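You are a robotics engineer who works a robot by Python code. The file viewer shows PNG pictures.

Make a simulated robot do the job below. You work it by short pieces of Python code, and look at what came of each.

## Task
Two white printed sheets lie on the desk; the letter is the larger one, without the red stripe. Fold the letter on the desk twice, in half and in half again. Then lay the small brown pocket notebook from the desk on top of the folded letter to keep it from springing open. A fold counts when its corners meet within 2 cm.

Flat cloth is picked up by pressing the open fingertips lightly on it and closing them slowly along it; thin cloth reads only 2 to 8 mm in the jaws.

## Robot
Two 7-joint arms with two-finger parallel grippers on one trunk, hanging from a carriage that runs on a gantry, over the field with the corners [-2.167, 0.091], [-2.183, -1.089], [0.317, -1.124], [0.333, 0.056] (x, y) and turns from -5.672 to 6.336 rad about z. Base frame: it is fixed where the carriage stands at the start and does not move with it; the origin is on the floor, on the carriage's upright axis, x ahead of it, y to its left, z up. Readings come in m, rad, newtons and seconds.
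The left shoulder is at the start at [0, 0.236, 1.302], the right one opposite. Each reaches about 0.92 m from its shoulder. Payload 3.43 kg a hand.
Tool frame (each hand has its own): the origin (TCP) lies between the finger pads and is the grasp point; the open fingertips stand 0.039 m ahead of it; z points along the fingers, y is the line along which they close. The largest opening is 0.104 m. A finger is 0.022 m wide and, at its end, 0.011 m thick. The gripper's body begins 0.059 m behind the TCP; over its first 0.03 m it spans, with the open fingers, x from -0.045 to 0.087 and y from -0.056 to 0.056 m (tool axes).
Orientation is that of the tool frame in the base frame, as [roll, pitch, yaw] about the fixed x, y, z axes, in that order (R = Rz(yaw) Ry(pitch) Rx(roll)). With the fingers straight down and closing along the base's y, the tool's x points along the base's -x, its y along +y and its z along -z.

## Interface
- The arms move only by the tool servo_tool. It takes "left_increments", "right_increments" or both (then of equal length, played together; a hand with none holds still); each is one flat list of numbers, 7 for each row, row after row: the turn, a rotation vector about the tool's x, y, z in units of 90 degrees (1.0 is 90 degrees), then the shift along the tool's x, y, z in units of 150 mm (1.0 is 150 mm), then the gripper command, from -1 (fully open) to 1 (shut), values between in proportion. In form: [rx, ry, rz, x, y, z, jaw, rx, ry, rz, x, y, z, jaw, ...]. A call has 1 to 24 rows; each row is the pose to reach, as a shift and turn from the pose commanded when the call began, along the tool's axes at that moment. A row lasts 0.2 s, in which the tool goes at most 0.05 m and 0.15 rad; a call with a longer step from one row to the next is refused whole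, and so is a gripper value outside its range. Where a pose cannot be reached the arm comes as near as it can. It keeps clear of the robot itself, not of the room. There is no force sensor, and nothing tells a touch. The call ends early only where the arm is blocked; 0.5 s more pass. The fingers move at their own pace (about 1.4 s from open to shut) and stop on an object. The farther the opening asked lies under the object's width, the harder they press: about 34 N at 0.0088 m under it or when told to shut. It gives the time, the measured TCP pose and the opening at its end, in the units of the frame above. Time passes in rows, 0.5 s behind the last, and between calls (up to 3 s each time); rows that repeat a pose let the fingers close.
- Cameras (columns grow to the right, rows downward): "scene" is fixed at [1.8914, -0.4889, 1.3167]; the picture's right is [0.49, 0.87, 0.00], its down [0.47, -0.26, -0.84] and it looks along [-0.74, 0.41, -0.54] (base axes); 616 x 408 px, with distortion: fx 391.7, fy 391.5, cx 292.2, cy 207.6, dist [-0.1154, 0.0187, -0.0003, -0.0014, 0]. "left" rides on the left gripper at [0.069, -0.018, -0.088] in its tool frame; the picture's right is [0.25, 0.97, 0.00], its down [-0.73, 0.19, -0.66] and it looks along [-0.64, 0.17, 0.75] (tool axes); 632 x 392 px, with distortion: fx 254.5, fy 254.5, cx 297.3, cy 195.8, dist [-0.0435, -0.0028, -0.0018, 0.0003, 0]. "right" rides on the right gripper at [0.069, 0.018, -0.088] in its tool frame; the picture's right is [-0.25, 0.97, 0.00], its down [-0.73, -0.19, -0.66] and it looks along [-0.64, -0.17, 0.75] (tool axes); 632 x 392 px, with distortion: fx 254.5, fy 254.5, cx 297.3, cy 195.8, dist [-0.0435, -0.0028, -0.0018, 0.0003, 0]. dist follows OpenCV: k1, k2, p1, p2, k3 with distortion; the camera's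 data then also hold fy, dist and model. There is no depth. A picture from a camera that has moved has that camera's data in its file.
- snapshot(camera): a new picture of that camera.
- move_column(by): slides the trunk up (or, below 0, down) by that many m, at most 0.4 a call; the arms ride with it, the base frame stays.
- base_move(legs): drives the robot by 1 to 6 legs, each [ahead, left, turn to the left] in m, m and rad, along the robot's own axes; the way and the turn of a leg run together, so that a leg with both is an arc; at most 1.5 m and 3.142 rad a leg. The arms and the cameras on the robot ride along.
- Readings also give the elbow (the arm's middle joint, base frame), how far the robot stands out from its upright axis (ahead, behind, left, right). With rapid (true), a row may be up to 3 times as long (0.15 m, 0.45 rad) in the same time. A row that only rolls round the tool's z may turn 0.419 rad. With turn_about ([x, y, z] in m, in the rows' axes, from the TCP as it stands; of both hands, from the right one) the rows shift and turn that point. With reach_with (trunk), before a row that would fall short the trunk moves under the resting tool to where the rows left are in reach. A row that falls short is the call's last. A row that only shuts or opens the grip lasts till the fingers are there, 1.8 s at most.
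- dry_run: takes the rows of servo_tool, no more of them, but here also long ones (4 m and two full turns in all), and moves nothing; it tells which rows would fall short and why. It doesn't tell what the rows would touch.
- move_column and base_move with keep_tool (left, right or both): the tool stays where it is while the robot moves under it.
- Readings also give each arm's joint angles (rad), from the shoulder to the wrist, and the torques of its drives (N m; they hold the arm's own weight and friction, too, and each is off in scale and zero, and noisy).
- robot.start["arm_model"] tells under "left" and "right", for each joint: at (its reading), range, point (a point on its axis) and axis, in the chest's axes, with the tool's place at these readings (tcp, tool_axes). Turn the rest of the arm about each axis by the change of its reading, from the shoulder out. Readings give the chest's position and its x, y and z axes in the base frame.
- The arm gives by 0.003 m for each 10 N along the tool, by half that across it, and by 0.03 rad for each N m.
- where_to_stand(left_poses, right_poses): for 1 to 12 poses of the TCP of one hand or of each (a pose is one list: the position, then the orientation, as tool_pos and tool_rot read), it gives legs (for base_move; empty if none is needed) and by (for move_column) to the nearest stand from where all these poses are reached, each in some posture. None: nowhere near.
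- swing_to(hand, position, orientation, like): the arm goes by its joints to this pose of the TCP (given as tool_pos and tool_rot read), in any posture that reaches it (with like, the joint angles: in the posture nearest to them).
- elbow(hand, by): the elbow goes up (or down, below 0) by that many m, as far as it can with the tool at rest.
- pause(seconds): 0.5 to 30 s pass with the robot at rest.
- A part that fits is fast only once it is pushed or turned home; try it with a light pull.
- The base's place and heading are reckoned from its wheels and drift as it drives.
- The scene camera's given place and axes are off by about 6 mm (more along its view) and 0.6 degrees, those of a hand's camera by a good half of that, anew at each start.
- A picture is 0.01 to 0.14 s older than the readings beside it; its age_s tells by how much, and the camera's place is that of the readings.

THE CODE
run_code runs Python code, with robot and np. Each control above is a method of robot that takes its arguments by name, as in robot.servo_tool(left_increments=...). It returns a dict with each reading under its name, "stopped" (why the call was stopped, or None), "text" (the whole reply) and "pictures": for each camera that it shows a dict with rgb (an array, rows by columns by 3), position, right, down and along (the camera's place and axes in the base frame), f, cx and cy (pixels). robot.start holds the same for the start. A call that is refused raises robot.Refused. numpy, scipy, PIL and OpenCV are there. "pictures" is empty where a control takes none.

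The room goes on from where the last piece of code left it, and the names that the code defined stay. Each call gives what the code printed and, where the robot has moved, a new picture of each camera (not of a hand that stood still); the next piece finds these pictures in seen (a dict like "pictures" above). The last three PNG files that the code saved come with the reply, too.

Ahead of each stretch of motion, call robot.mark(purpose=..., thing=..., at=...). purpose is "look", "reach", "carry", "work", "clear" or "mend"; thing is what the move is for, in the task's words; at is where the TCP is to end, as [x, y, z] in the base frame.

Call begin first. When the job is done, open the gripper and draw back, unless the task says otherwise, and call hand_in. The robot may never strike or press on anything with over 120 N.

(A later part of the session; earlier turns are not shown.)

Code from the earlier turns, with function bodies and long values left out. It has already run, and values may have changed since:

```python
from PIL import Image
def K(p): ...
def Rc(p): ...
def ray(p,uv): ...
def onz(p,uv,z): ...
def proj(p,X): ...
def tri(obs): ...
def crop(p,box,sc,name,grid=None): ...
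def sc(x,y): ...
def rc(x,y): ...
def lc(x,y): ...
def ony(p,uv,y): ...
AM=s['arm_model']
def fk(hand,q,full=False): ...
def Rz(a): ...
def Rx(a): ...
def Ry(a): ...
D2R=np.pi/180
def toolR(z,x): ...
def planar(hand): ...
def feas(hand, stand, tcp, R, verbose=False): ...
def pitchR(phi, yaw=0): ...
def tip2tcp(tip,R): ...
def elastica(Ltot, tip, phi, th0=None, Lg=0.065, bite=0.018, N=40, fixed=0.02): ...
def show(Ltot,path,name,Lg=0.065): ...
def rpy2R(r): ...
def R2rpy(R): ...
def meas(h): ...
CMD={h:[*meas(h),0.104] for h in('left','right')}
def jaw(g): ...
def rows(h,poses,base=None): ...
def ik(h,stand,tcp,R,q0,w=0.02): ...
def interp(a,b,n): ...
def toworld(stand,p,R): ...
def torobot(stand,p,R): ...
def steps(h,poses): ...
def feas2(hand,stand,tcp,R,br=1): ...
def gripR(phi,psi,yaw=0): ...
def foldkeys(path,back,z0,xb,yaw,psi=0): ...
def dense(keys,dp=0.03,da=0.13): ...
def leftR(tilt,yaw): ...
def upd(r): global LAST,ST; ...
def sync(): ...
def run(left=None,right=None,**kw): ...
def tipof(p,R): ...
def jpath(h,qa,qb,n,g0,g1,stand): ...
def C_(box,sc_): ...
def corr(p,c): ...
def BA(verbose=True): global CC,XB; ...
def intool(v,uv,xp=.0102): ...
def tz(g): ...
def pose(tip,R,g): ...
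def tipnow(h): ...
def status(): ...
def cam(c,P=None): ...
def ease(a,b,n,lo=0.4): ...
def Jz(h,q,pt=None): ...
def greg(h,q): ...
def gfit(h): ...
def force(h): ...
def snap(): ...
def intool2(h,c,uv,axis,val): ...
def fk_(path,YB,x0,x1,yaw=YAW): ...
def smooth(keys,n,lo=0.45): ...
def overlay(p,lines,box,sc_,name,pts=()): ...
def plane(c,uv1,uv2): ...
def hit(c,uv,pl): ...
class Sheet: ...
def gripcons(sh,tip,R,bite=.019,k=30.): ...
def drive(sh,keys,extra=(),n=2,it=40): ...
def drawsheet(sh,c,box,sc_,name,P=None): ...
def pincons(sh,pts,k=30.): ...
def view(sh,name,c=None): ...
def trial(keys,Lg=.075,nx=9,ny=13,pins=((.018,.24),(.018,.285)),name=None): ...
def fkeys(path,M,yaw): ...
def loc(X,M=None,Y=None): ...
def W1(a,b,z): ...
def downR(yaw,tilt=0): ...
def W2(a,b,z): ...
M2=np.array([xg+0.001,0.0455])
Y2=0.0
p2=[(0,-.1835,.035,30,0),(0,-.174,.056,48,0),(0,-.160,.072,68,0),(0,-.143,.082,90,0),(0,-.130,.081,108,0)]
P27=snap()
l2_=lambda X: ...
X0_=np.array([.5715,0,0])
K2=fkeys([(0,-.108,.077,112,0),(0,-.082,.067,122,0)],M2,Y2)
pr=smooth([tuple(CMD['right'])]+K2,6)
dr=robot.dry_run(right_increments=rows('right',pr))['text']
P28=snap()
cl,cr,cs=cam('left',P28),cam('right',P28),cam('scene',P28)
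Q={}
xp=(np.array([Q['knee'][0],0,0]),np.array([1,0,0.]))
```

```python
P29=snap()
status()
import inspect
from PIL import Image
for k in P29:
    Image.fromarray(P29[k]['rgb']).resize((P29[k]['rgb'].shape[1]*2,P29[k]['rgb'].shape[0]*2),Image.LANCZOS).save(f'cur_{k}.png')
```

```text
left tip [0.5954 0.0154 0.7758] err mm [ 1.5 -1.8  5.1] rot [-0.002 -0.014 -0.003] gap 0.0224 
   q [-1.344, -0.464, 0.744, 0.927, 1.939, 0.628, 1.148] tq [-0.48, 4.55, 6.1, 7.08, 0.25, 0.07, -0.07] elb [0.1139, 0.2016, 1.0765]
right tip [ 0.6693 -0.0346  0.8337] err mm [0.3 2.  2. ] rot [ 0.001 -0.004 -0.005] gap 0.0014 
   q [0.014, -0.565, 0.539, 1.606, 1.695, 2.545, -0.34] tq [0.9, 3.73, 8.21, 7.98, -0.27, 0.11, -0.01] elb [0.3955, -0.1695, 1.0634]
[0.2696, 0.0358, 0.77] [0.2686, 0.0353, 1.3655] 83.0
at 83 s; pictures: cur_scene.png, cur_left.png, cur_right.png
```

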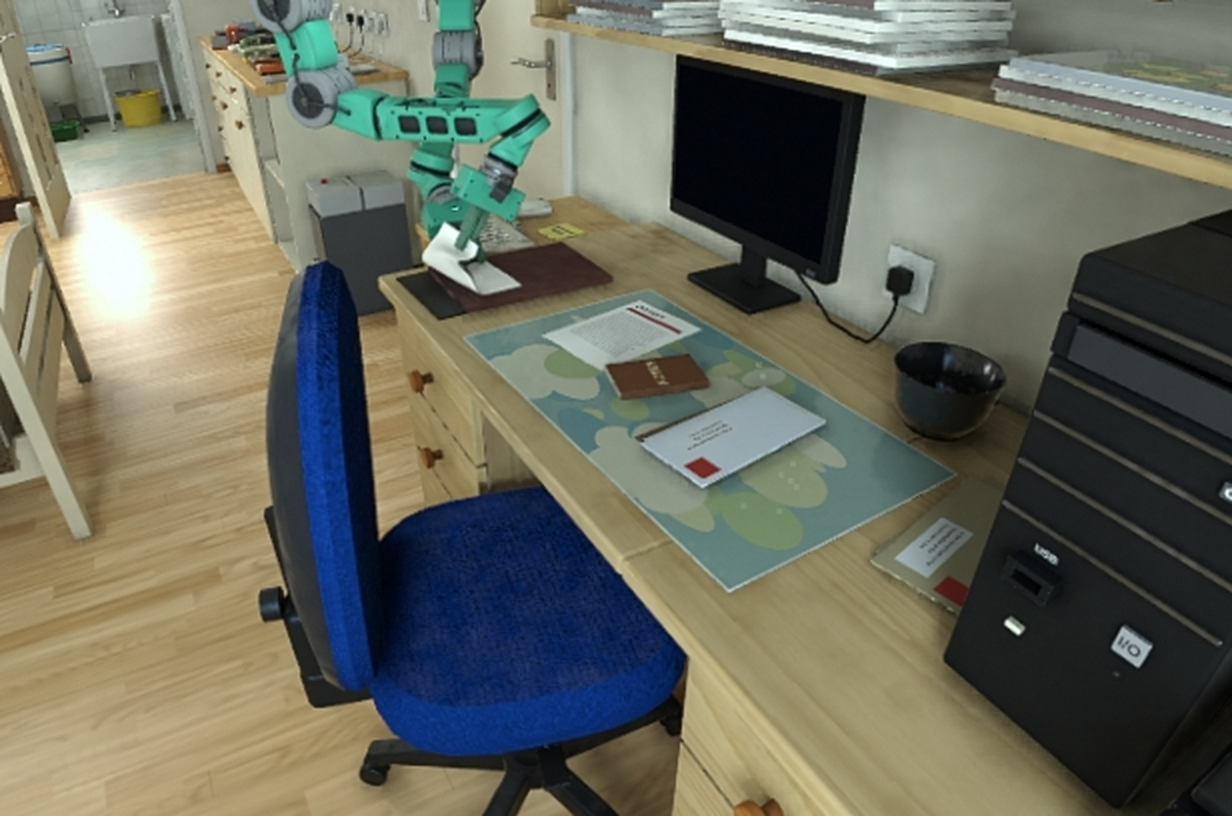

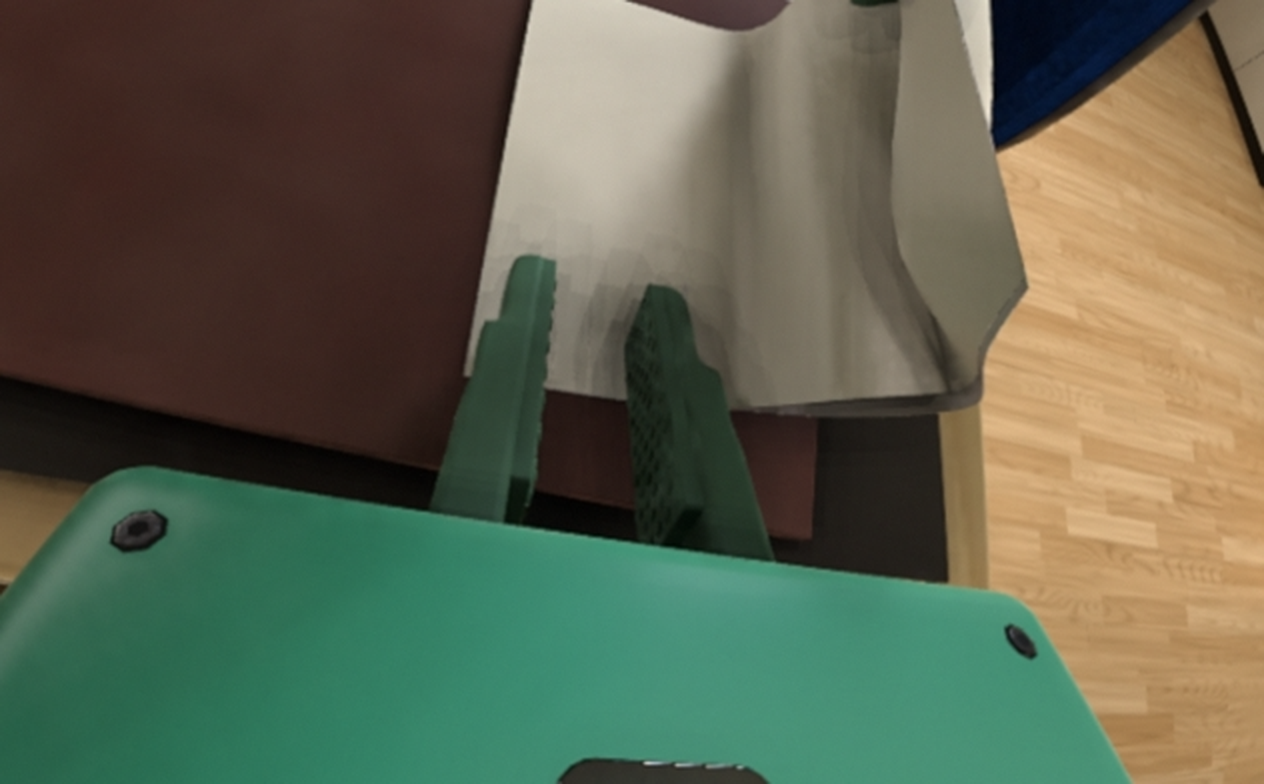

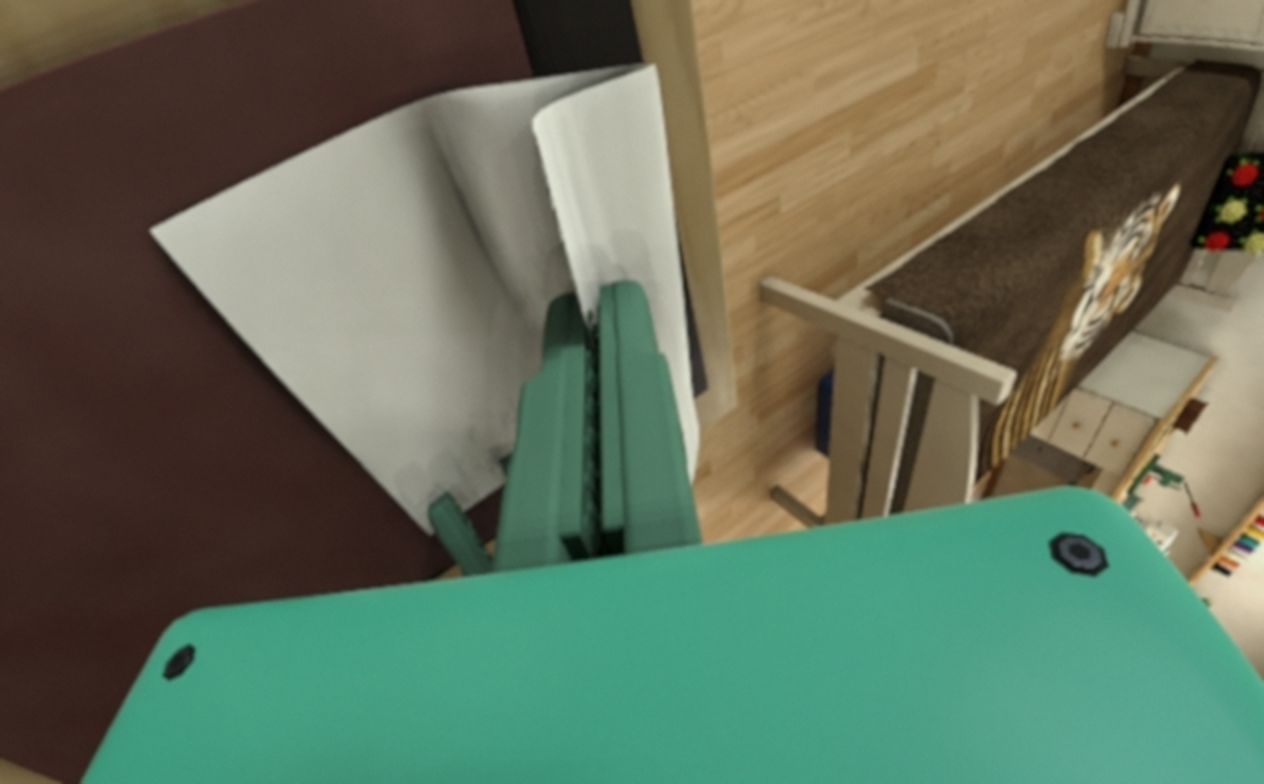

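```python
print(M2,Y2,CMD['right'][0],tipnow('right'))
ks=[tuple(CMD['right'])]+fkeys([(0,-0.045,0.068,131,0)],M2,Y2)
ps=ease(ks[0],ks[1],5)
print(robot.dry_run(right_increments=rows('right',ps))['text'][:300])
robot.mark(purpose='work',thing='letter (second fold)',at=[float(v) for v in ps[-1][0]])
r=run(right=ps)
status()
P30=snap()
crop(P30['scene'],(195,85,285,165),10,'s.png',10)
crop(P30['right'],(40,0,420,300),3,'r.png',20)
crop(P30['left'],(200,0,560,300),3,'l.png',20)
```

```text
[0.669  0.0455] 0.0 [ 0.669  -0.0263  0.8483] [ 0.6693 -0.0346  0.8337]
every row is in reach
left tip [0.5953 0.0155 0.7759] err mm [ 1.5 -1.7  5.1] rot [-0.001 -0.013 -0.003] gap 0.022 
   q [-1.344, -0.464, 0.744, 0.927, 1.941, 0.628, 1.147] tq [-0.59, 3.81, 6.31, 7.32, 0.22, 0.23, -0.05] elb [0.1139, 0.2016, 1.0765]
right tip [0.6693 0.0023 0.8325] err mm [ 0.3  2.  -0.3] rot [0.002 0.005 0.005] gap 0.0014 
   q [-0.112, -0.464, 0.679, 1.297, 1.403, 2.815, -0.48] tq [1.68, 6.59, 9.74, 8.76, -0.31, -0.02, 0.16] elb [0.431, -0.1313, 1.0734]
[0.2696, 0.0358, 0.77] [0.2685, 0.0353, 1.3655] 84.5
at 85 s; pictures: scene, right, s.png, r.png, l.png
```

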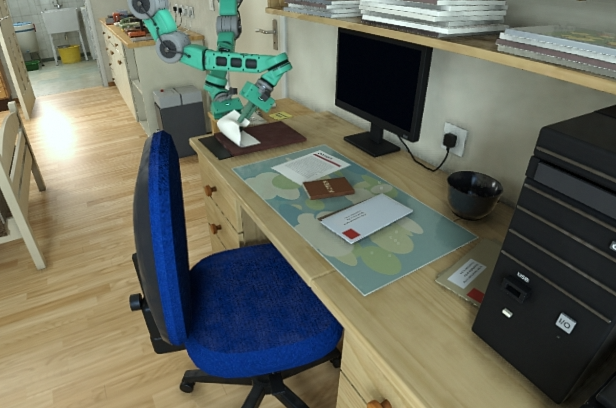

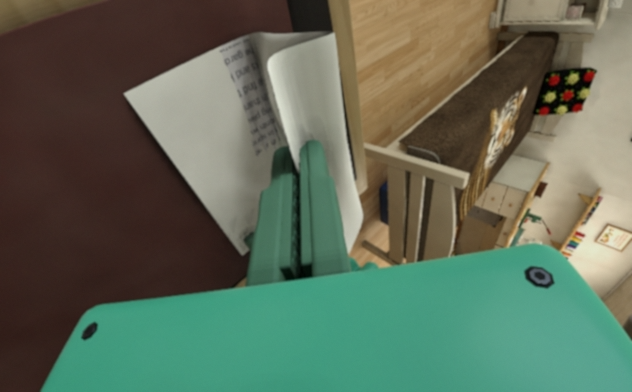

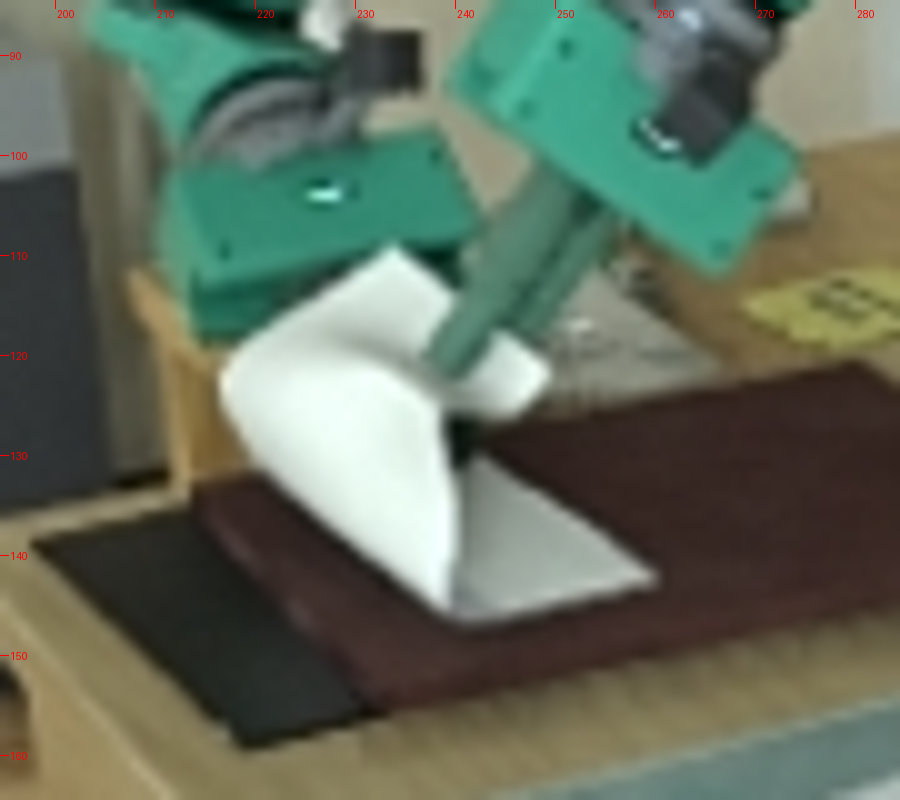

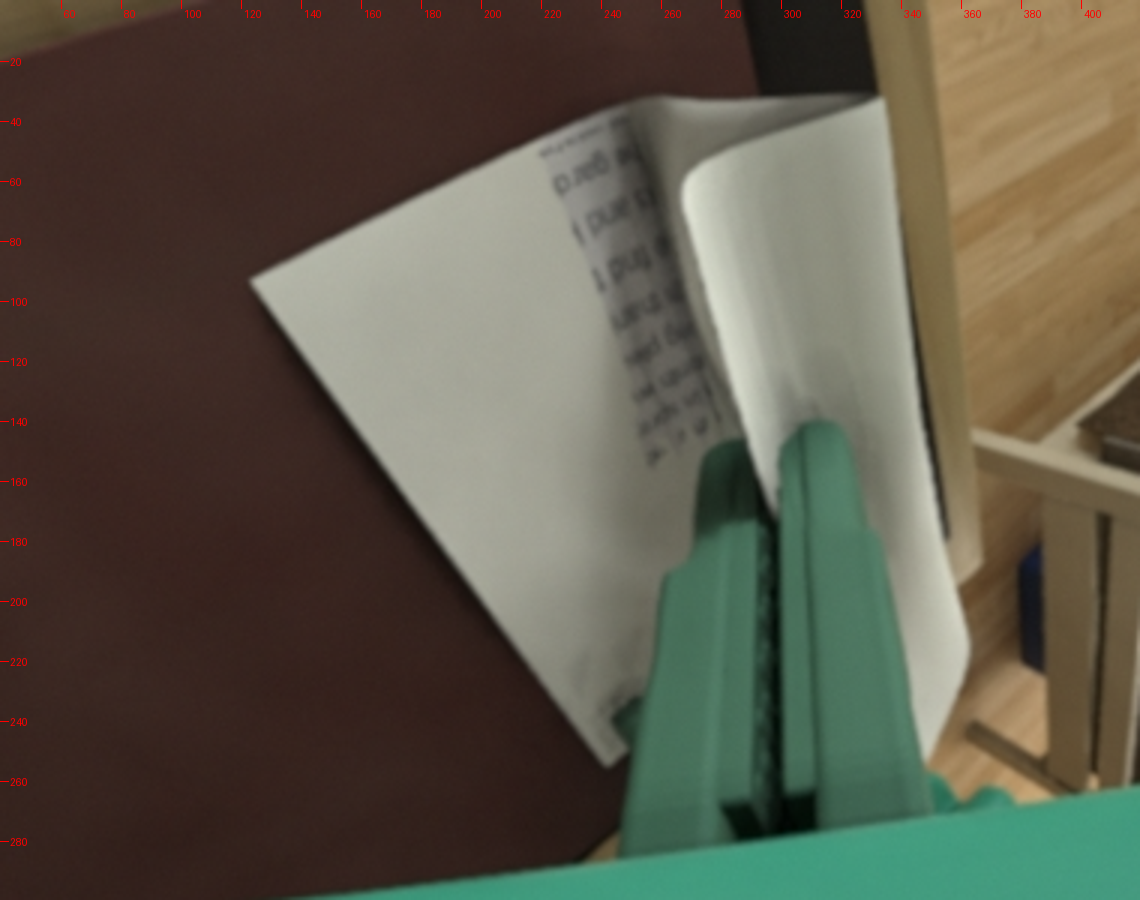

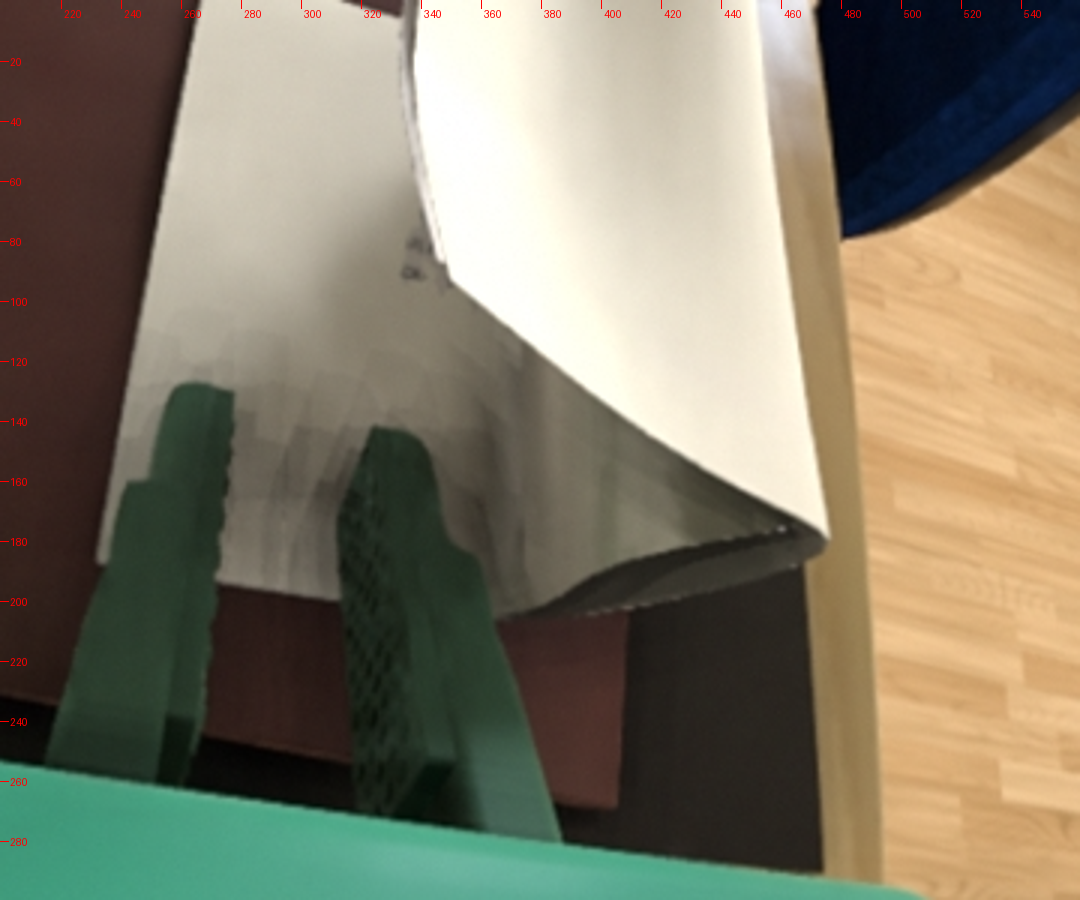

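```python
cs,cr,cl=cam('scene',P30),cam('right',P30),cam('left',P30)
def S(x,y): return (195+x/10-.5,85+y/10-.5)
def Rr(x,y): return (40+x/3-.5,y/3-.5)
def Ll(x,y): return (200+x/3-.5,y/3-.5)
for n,o in dict(br=[(cs,S(660,578)),(cr,Rr(249,280))],lower=[(cs,S(452,615)),(cr,Rr(660,96))],knee=[(cs,S(445,415)),(cr,Rr(884,98))],end=[(cs,S(552,372)),(cr,Rr(683,178))],openc=[(cs,S(395,245)),(cl,Ll(452,280))],nose=[(cs,S(220,385)),(cl,Ll(828,540))]).items():
    X,e=tri(o);print(n,loc(X,M2,Y2),e)
print(loc(onz(cr,Rr(249,280),0.765),M2,Y2),loc(onz(cr,Rr(610,768),0.765),M2,Y2),loc(onz(cl,Ll(98,562),0.765),M2,Y2))
```

```text
br [51.9  3.3  1. ] [0.0015, 0.0015]
lower [ 54.7 -78.2   8.1] [0.0037, 0.0037]
knee [ 51.5 -71.5  76.7] [0.0012, 0.0012]
end [ 54.6 -33.   84.8] [0.0007, 0.0007]
openc [-92.7 -28.4  85.9] [0.0003, 0.0003]
nose [ -85.8 -102.4   49. ] [0.0004, 0.0004]
[51.1  1.9  0. ] [-96.5  -3.6   0. ] [-95.4  -1.4   0. ]
at 85 s; pictures: none, as the robot has not moved
```

```python
ks=[tuple(CMD['right'])]+fkeys([(0,-0.037,0.044,138,0)],M2,Y2)
ps=ease(ks[0],ks[1],4)
print(robot.dry_run(right_increments=rows('right',ps))['text'][:300])
robot.mark(purpose='work',thing='letter (second fold)',at=[float(v) for v in ps[-1][0]])
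r=run(right=ps)
status()
P31=snap()
def three(P):
    crop(P['scene'],(195,85,285,165),10,'s.png',10)
    crop(P['right'],(40,0,420,300),3,'r.png',20)
    crop(P['left'],(200,0,560,300),3,'l.png',20)
three(P31)
```

```text
every row is in reach
left tip [0.5955 0.0154 0.7759] err mm [ 1.7 -1.8  5.1] rot [-0.002 -0.016 -0.002] gap 0.0221 
   q [-1.344, -0.415, 0.634, 0.998, 1.953, 0.634, 1.129] tq [0.19, 3.63, 5.97, 7.03, 0.27, 0.3, -0.11] elb [0.1101, 0.202, 1.0692]
right tip [0.669  0.0121 0.8104] err mm [0.  3.8 1.6] rot [ 0.    -0.002 -0.001] gap 0.0014 
   q [-0.162, -0.374, 0.749, 0.986, 1.421, 2.761, -0.339] tq [2.46, 6.72, 9.24, 7.58, -0.37, -0.31, 0.06] elb [0.4547, -0.1038, 1.0806]
[0.2696, 0.0358, 0.77] [0.2682, 0.036, 1.3684] 85.7
at 86 s; pictures: scene, right, s.png, r.png, l.png
```

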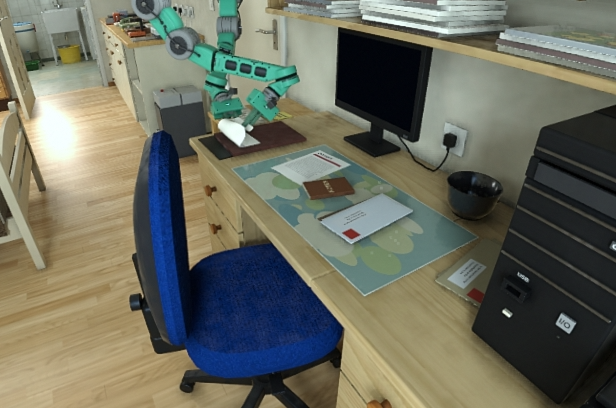

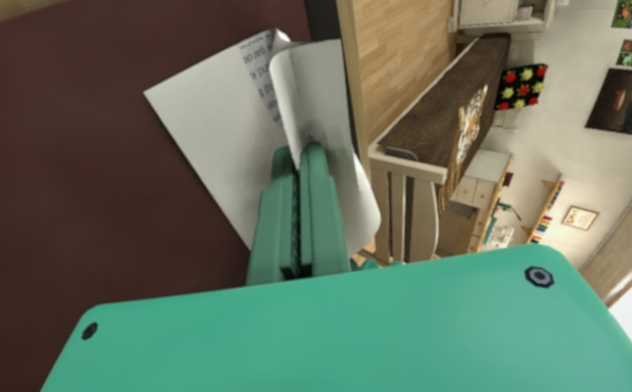

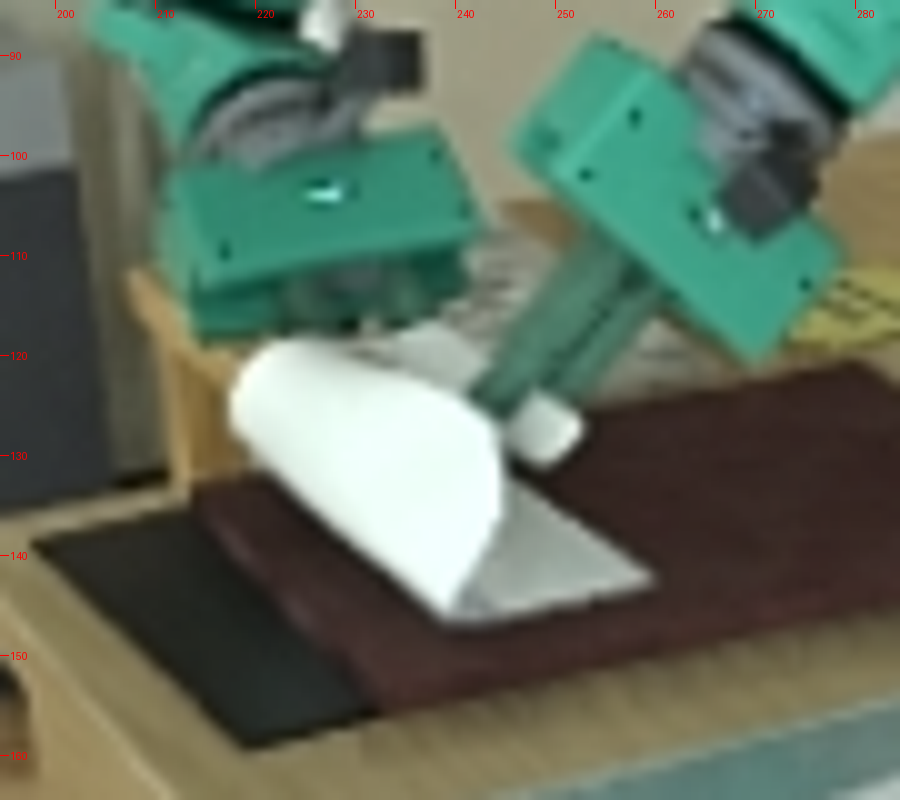

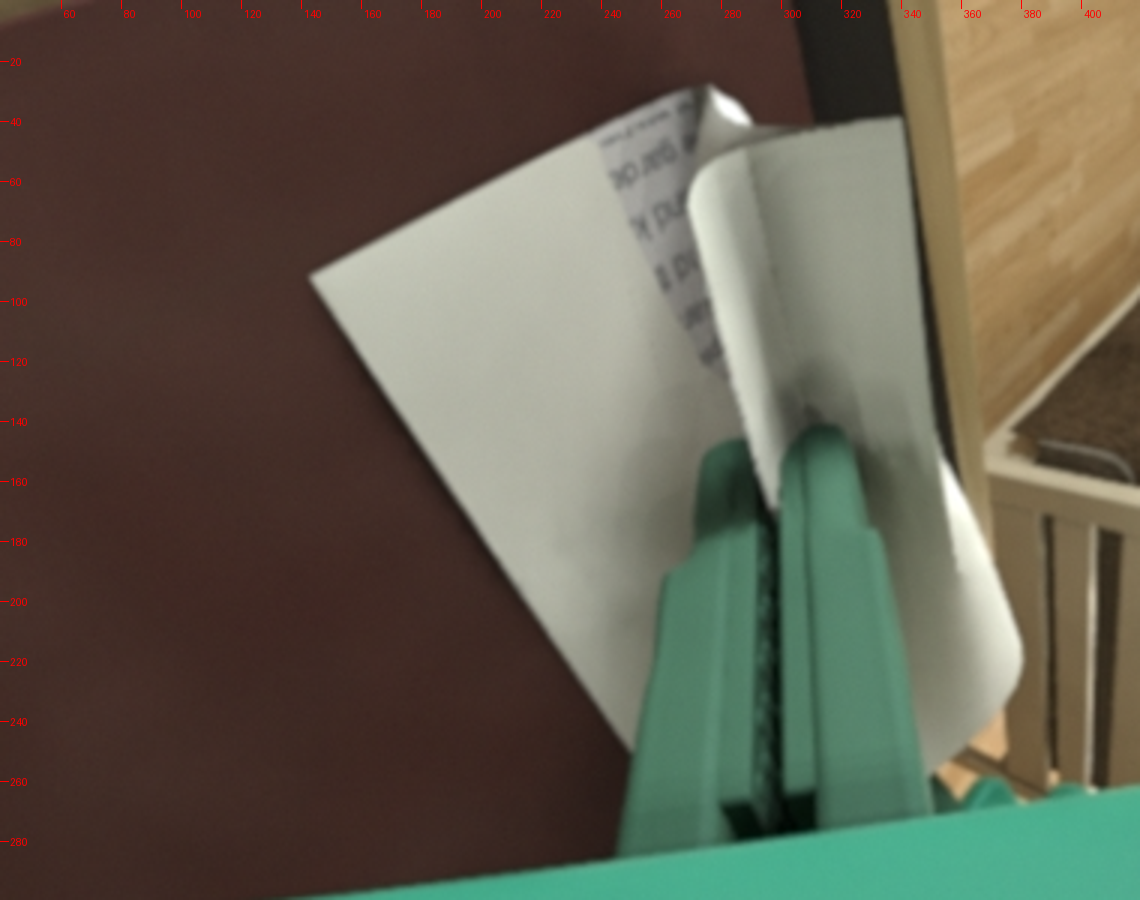

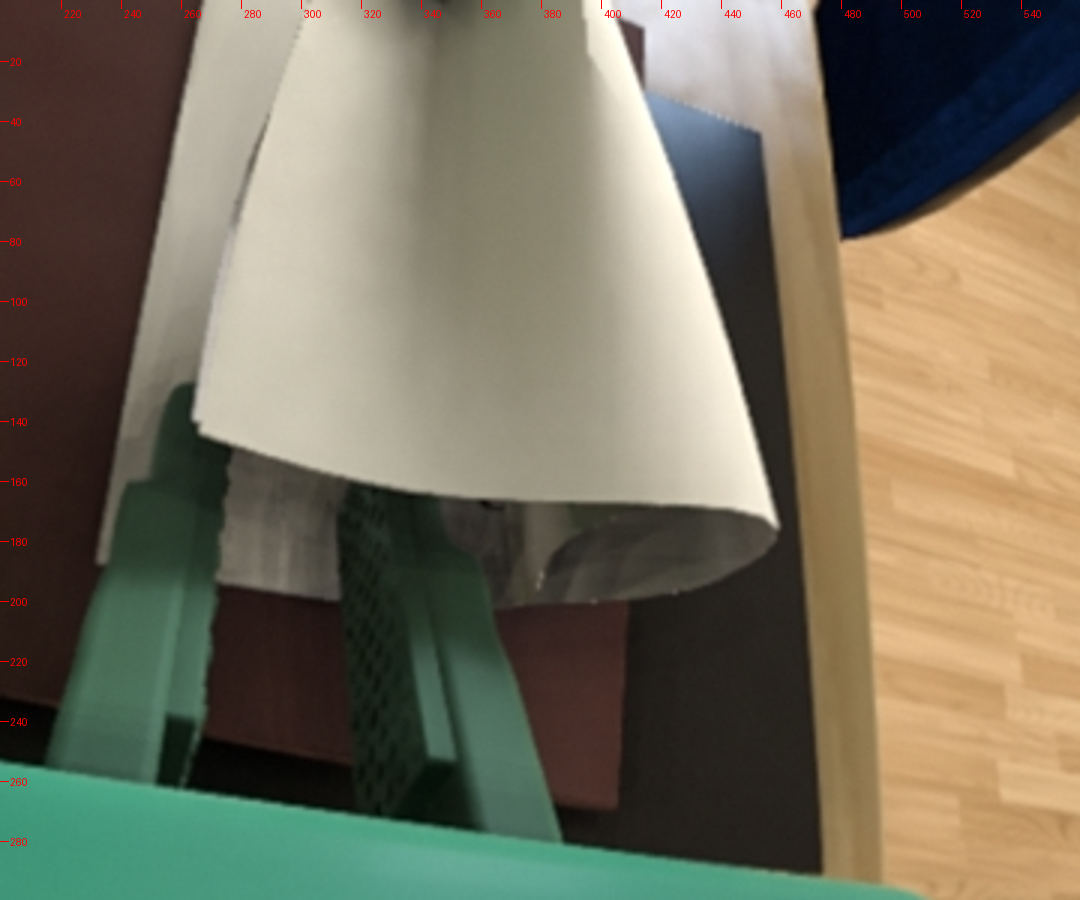

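```python
cs,cr,cl=cam('scene',P31),cam('right',P31),cam('left',P31)
for n,o in dict(br=[(cs,S(656,578)),(cr,Rr(308,273))],lower=[(cs,S(450,618)),(cr,Rr(710,86))],mid=[(cs,S(500,510)),(cr,Rr(752,124))],knee=[(cs,S(497,430)),(cr,Rr(902,118))],valley=[(cs,S(545,466)),(cr,Rr(748,146))],end=[(cs,S(585,428)),(cr,Rr(690,188))],openc=[(cs,S(440,325)),(cl,Ll(196,425))],nose=[(cs,S(230,400)),(cl,Ll(778,530))]).items():
    X,e=tri(o);print(n,loc(X,M2,Y2),e)
print(loc(onz(cr,Rr(308,273),0.765),M2,Y2))
crop(P31['right'],(220,10,360,190),6,'r.png',10)
crop(P31['scene'],(212,112,266,152),18,'s.png',5)
im=P31['left']['rgb'][150:215,300:470].astype(float);im=np.clip((im/255)**0.5*255,0,255).astype(np.uint8);Image.fromarray(im).resize((170*7,65*7),Image.BICUBIC).save('l.png')
```

```text
br [50.9  2.9  0.8] [0.0009, 0.0009]
lower [ 52.2 -76.6   5.3] [0.0024, 0.0024]
mid [ 49.6 -53.6  38.5] [0.0014, 0.0014]
knee [ 48.5 -51.8  66.5] [0.0012, 0.0012]
valley [ 51.1 -37.4  52.3] [0.0024, 0.0024]
end [ 51.3 -20.7  61.6] [0.0008, 0.0008]
openc [-92.4 -12.9  52.6] [0.0001, 0.0001]
nose [-83.  -99.9  43.5] [0.0, 0.0]
[50.2  1.8  0. ]
at 86 s; pictures: r.png, s.png, l.png
```

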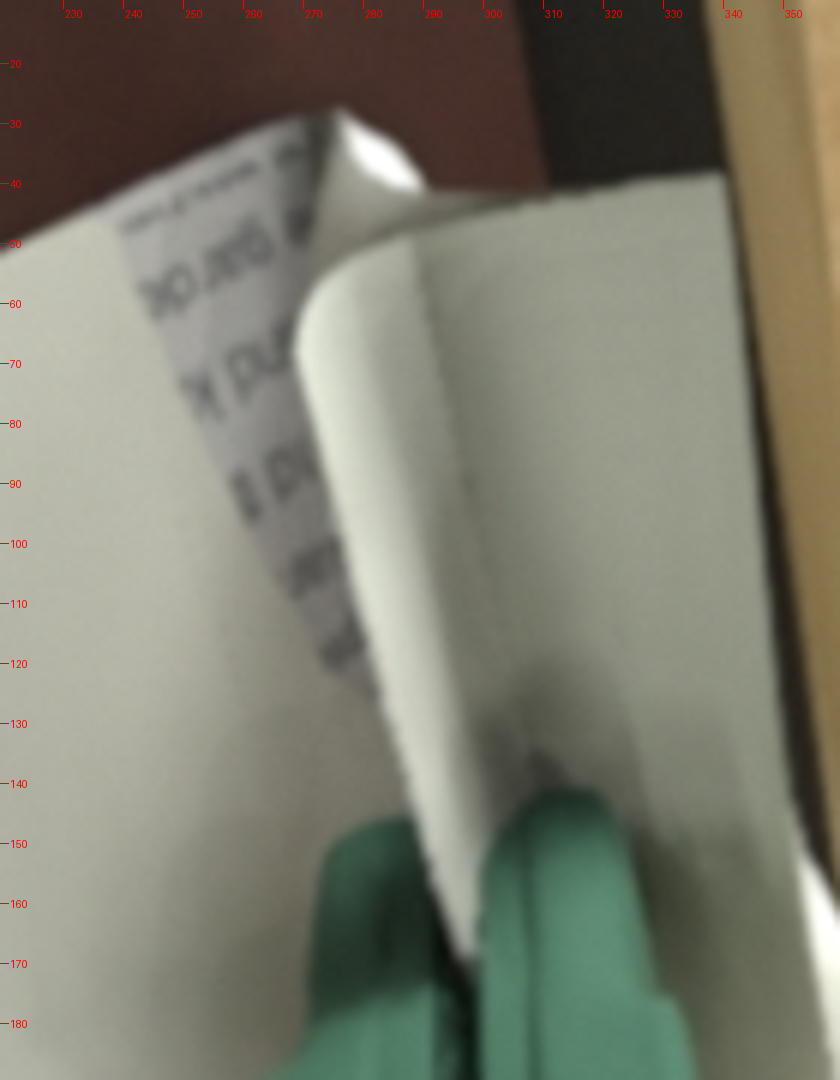

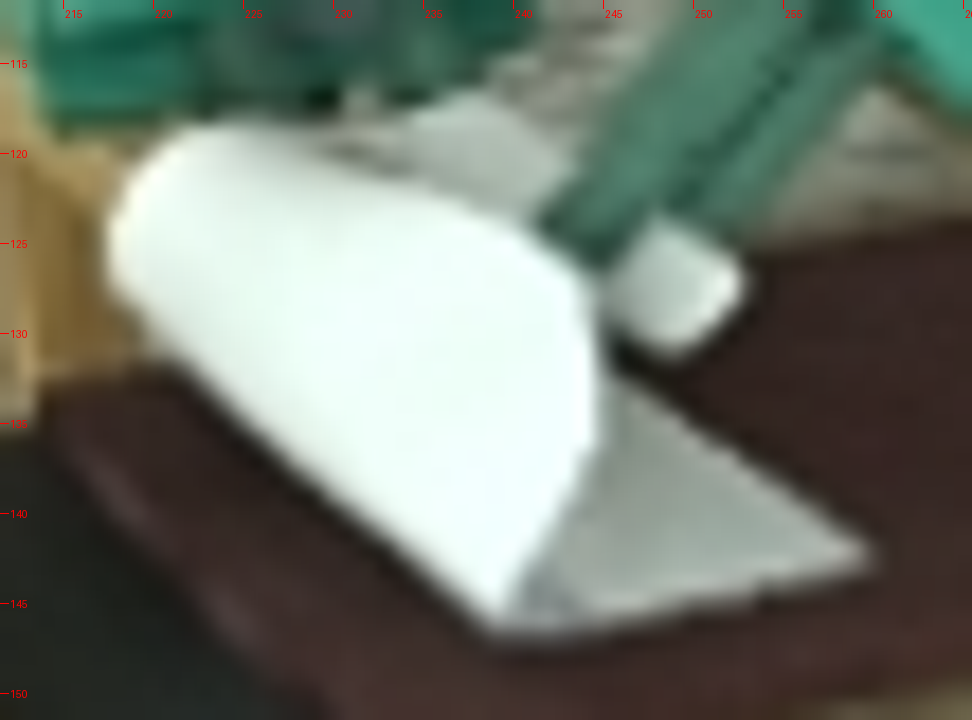

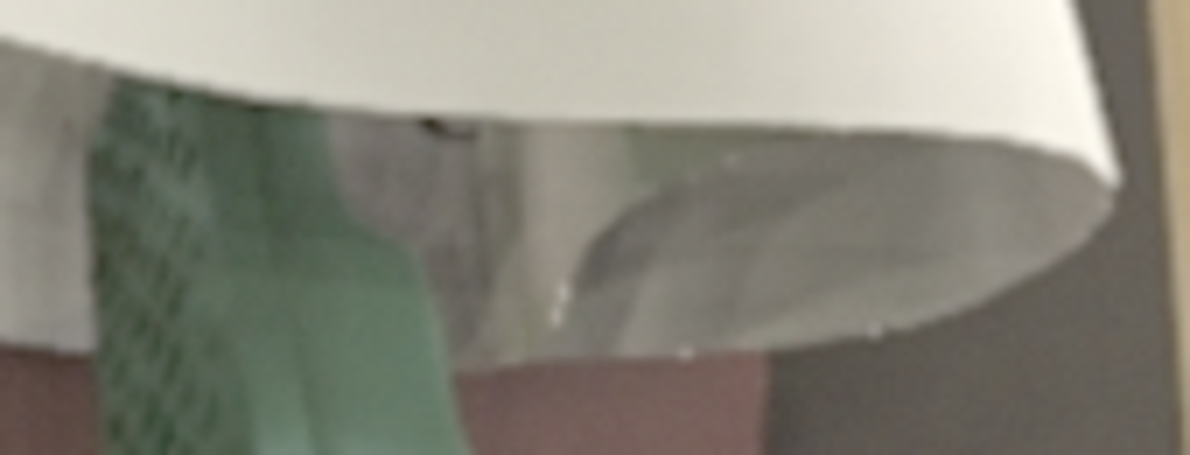

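```python
ks=[tuple(CMD['right'])]+fkeys([(0,-0.044,0.078,124,0),(0,-0.066,0.100,101,0),(0,-0.110,0.101,73,0),(0,-0.150,0.078,48,0),(0,-0.170,0.050,33,0)],M2,Y2)
ps=smooth(ks,17)
print(steps('right',ps))
print(robot.dry_run(right_increments=rows('right',ps))['text'][:300])
```

```text
(np.float64(0.0165), 0.1179)
right hand would fall short: row 13, 14, 15, 16, 17 (row 13: joint 5 at its end (1 is at the shoulder); short by 0.008 m and 0.052 rad; another posture of the arm reaches the last pose; with reach_with the robot looks for a place from which the rows are in reach)
at 86 s; pictures: scene
```

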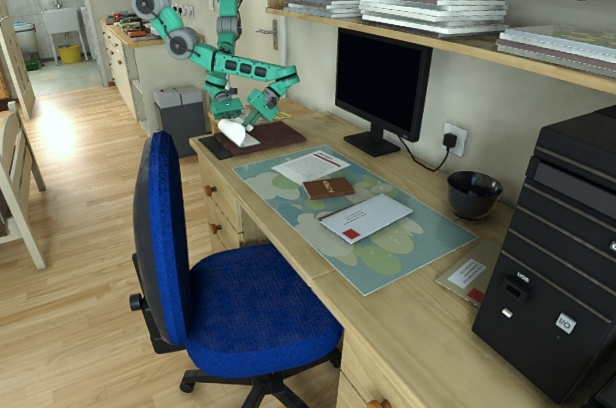

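```python
print(np.round(AM['right']['range'],2))
print('p2',p2)
stand=(0.2696,0.0358,0.77,1.368)
for key in [(0,-0.044,0.078,124,0),(0,-0.066,0.100,101,0),(0,-0.110,0.101,73,0),(0,-0.135,0.09,58,0),(0,-0.150,0.078,48,0),(0,-0.170,0.050,33,0),(0,-0.18,0.030,25,0)]:
    t,R,g=fkeys([key],M2,Y2)[0]
    print(key,[(round(float(m),2),np.round(q,2).tolist()) for m,q in (feas2('right',stand,t,R,b) for b in (1,-1))])
```

```text
[[-1.87  1.87]
 [-1.15  2.16]
 [-0.45  1.66]
 [ 0.03  2.57]
 [-2.86  2.86]
 [-2.86  2.86]
 [-3.    3.  ]]
p2 [(0, -0.1835, 0.035, 30, 0), (0, -0.174, 0.056, 48, 0), (0, -0.16, 0.072, 68, 0), (0, -0.143, 0.082, 90, 0), (0, -0.13, 0.081, 108, 0)]
(0, -0.044, 0.078, 124, 0) [(0.31, [-0.08, -0.83, 1.32, 0.92, 1.87, 2.36, -0.06]), (0.31, [-0.08, -0.83, 1.32, 0.92, 0.48, -2.36, -1.44])]
(0, -0.066, 0.1, 101, 0) [(0.38, [0.18, -0.77, 0.65, 1.81, 2.17, 2.25, -0.25]), (0.38, [0.18, -0.77, 0.65, 1.81, 0.65, -2.25, -1.77])]
(0, -0.11, 0.101, 73, 0) [(0.13, [0.77, -0.69, 0.21, 2.17, 2.74, 2.08, -0.67]), (0.4, [0.77, -0.69, 0.21, 2.17, 1.0, -2.08, -2.4])]
(0, -0.135, 0.09, 58, 0) [(-0.03, [1.1, -0.64, 0.22, 2.03, 2.89, 2.22, -1.05]), (0.39, [1.1, -0.64, 0.22, 2.03, 1.33, -2.22, -2.61])]
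(0, -0.15, 0.078, 48, 0) [(-0.05, [1.27, -0.6, 0.28, 1.85, 2.91, 2.37, -1.3]), (0.3, [1.27, -0.6, 0.28, 1.85, 1.55, -2.37, -2.66])]
(0, -0.17, 0.05, 33, 0) [(0.01, [1.44, -0.42, 0.21, 1.57, 2.86, 2.63, -1.66]), (0.2, [1.44, -0.67, 0.74, 1.22, 1.76, -2.5, -2.8])]
(0, -0.18, 0.03, 25, 0) [(0.04, [1.51, -0.29, 0.17, 1.37, 2.79, 2.75, -1.86]), (0.12, [1.51, -0.52, 0.7, 0.99, 1.89, -2.61, -2.81])]
at 86 s; pictures: none, as the robot has not moved
```

```python
for al in (80,70,60,50,40,30,22):
    y=-0.102-0.085*np.cos(al*D2R);z=0.003+0.085*np.sin(al*D2R);o=[]
    for dph in (0,5,10,15):
        for dy in (0,):
            t,R,g=fkeys([(0,y,z,al+dph,dy)],M2,Y2)[0];o.append(round(float(feas2('right',stand,t,R)[0]),2))
    o2=[]
    for dz in (-0.06,-0.03,0.03,0.06):
        t,R,g=fkeys([(0,y,z,al,0)],M2,Y2)[0];o2.append(round(float(feas2('right',stand[:3]+(stand[3]+dz,),t,R)[0]),2))
    print(al,round(y,3),round(z,3),o,o2)
for path in ([(0,-0.044,0.078,124,0),(0,-0.068,0.098,103,0),(0,-0.110,0.097,80,0),(0,-0.146,0.078,61,0),(0,-0.166,0.056,46,0),(0,-0.178,0.038,32,0)],
 [(0,-0.044,0.078,124,0),(0,-0.068,0.098,103,0),(0,-0.110,0.097,82,0),(0,-0.146,0.078,66,0),(0,-0.166,0.058,50,0),(0,-0.180,0.038,33,0)]):
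    ks=[tuple(CMD['right'])]+fkeys(path,M2,Y2)
    ps=smooth(ks,17)
    print(steps('right',ps),robot.dry_run(right_increments=rows('right',ps))['text'][:300])
```

```text
80 -0.117 0.087 [0.24, 0.33, 0.42, 0.47] [0.35, 0.27, 0.18, 0.12]
70 -0.131 0.083 [0.08, 0.14, 0.22, 0.3] [0.22, 0.15, 0.02, -0.03]
60 -0.145 0.077 [0.0, 0.03, 0.07, 0.16] [0.15, 0.04, -0.06, -0.11]
50 -0.157 0.068 [-0.03, -0.01, -0.0, 0.05] [0.12, 0.04, -0.1, -0.15]
40 -0.167 0.058 [-0.01, -0.01, -0.03, -0.01] [0.08, 0.08, -0.08, -0.14]
30 -0.176 0.046 [0.04, 0.01, -0.01, -0.02] [0.04, 0.04, -0.05, -0.12]
22 -0.181 0.035 [0.03, 0.04, 0.03, 0.0] [0.03, 0.03, -0.01, -0.09]
(np.float64(0.0178), 0.119) right hand would fall short: row 14 (row 14: joint 5 at its end (1 is at the shoulder); short by 0.016 m and 0.122 rad; another posture of the arm reaches the last pose; with reach_with the robot looks for a place from which the rows are in reach)
(np.float64(0.0208), 0.1179) every row is in reach
at 86 s; pictures: scene
```

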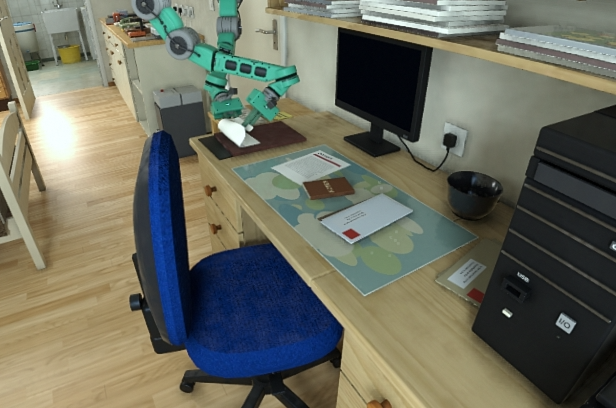

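```python
path=[(0,-0.044,0.078,124,0),(0,-0.068,0.098,103,0),(0,-0.110,0.098,82,0)]
ks=[tuple(CMD['right'])]+fkeys(path,M2,Y2)
ps=smooth(ks,10)
print(steps('right',ps))
robot.mark(purpose='mend',thing='letter (second fold began off the middle line)',at=[float(v) for v in ps[-1][0]])
r=run(right=ps)
status()
P32=snap();three(P32)
```

```text
(np.float64(0.0161), 0.1143)
left tip [0.5954 0.0154 0.7759] err mm [ 1.6 -1.8  5.1] rot [-0.001 -0.014 -0.003] gap 0.0221 
   q [-1.342, -0.438, 0.689, 0.955, 1.941, 0.627, 1.147] tq [-0.1, 3.82, 6.16, 7.44, 0.24, 0.2, 0.02] elb [0.112, 0.2007, 1.0716]
right tip [ 0.6691 -0.0638  0.8634] err mm [0.2 0.6 0.6] rot [0.002 0.003 0.003] gap 0.0014 
   q [0.623, -0.84, 0.494, 2.011, 2.611, 2.025, -0.515] tq [1.1, 0.42, 7.45, 9.35, 0.25, 0.51, 0.18] elb [0.2933, -0.1529, 1.0955]
[0.2696, 0.0358, 0.77] [0.2683, 0.0358, 1.3682] 88.1
at 88 s; pictures: scene, right, s.png, r.png, l.png
```

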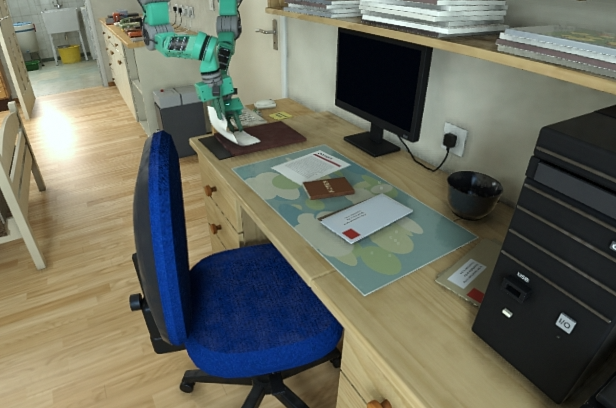

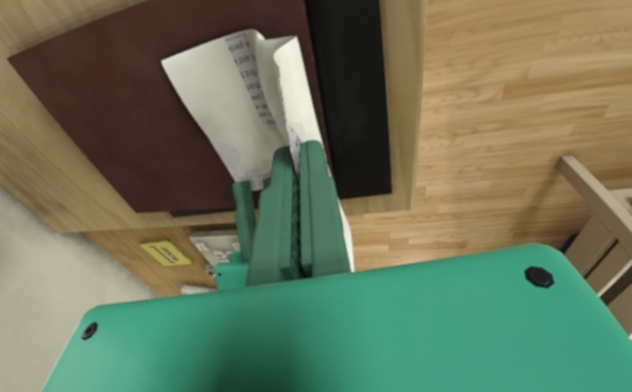

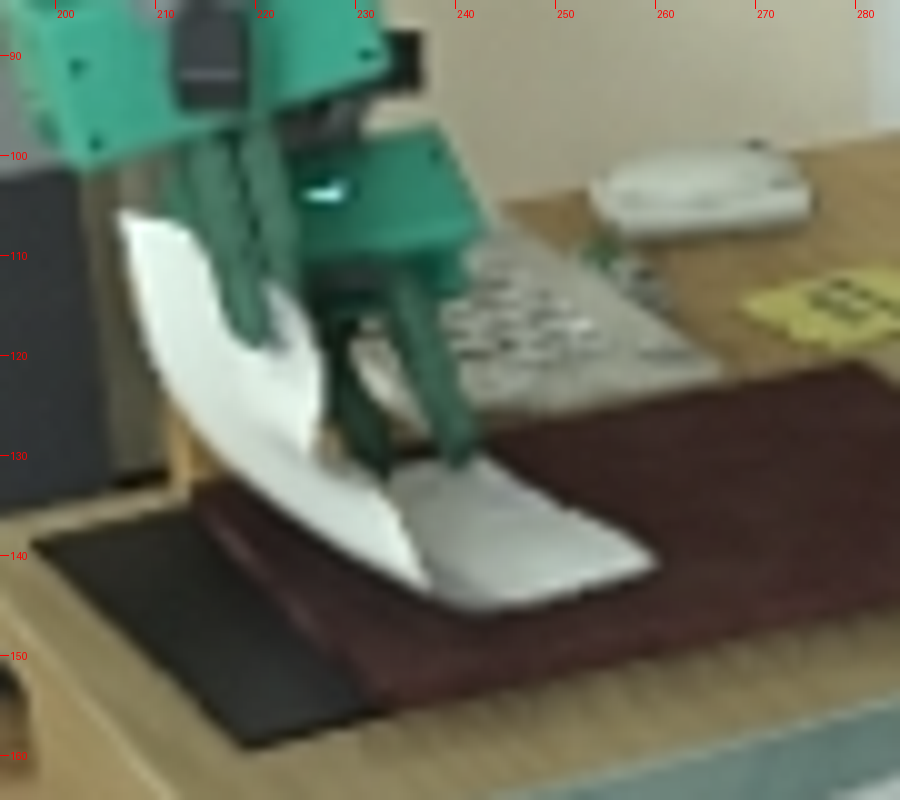

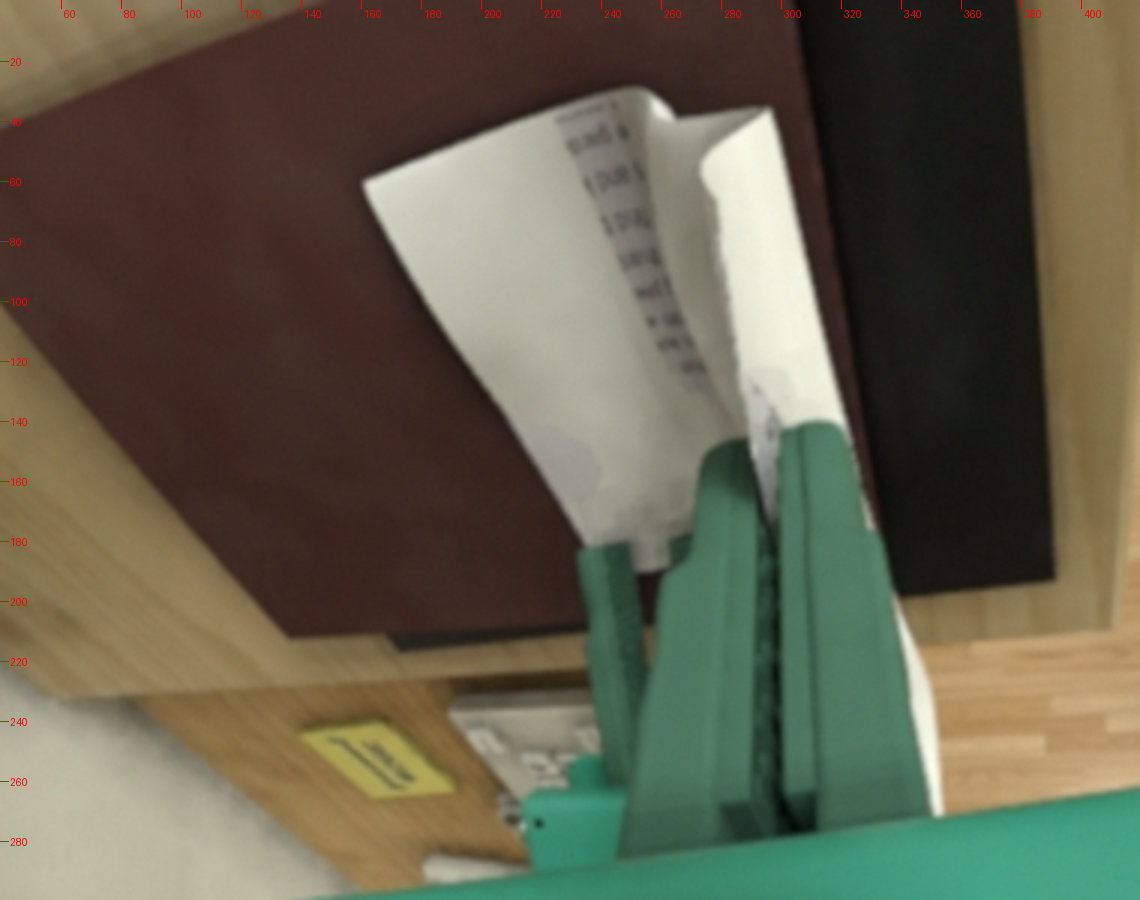

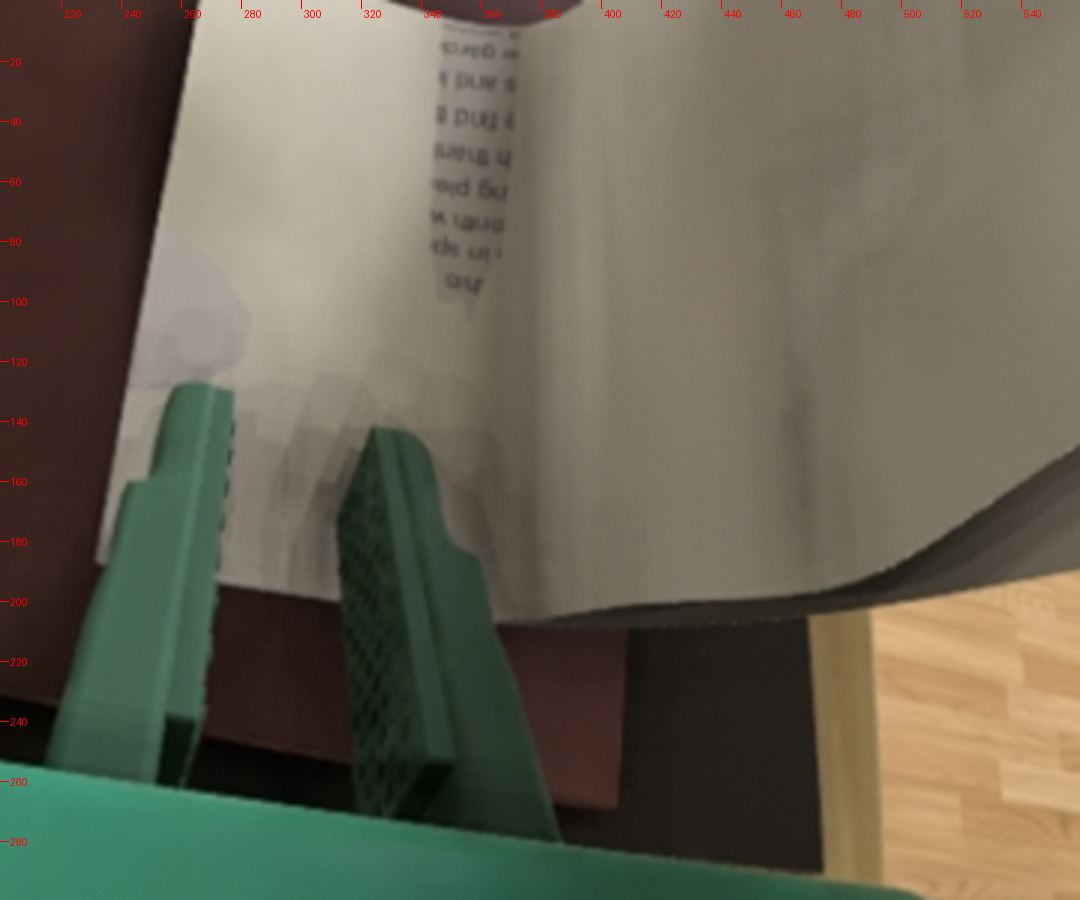

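```python
cs,cr,cl=cam('scene',P32),cam('right',P32),cam('left',P32)
for n,o in dict(br=[(cs,S(660,565)),(cr,Rr(362,183))],low0=[(cs,S(480,612)),(cr,Rr(600,92))],lower=[(cs,S(432,592)),(cr,Rr(645,88))],mid=[(cs,S(392,492)),(cr,Rr(676,119))],knee=[(cs,S(305,460)),(cr,Rr(770,107))],end=[(cs,S(322,355)),(cr,Rr(700,165))]).items():
    X,e=tri(o);print(n,loc(X,M2,Y2),e)
crop(P32['right'],(200,10,340,190),6,'r.png',10)
crop(P32['scene'],(200,100,266,152),16,'s.png',5)
```

```text
br [51.   4.8  4.4] [0.0009, 0.0009]
low0 [ 54.3 -66.1   3.6] [0.0016, 0.0016]
lower [ 53.3 -81.5  14.6] [0.0006, 0.0006]
mid [ 51.5 -94.8  52.2] [0.0032, 0.0032]
knee [  51.1 -119.5   69.8] [0.0012, 0.0012]
end [  52.9 -113.6  104.8] [0.0013, 0.0013]
at 88 s; pictures: r.png, s.png
```

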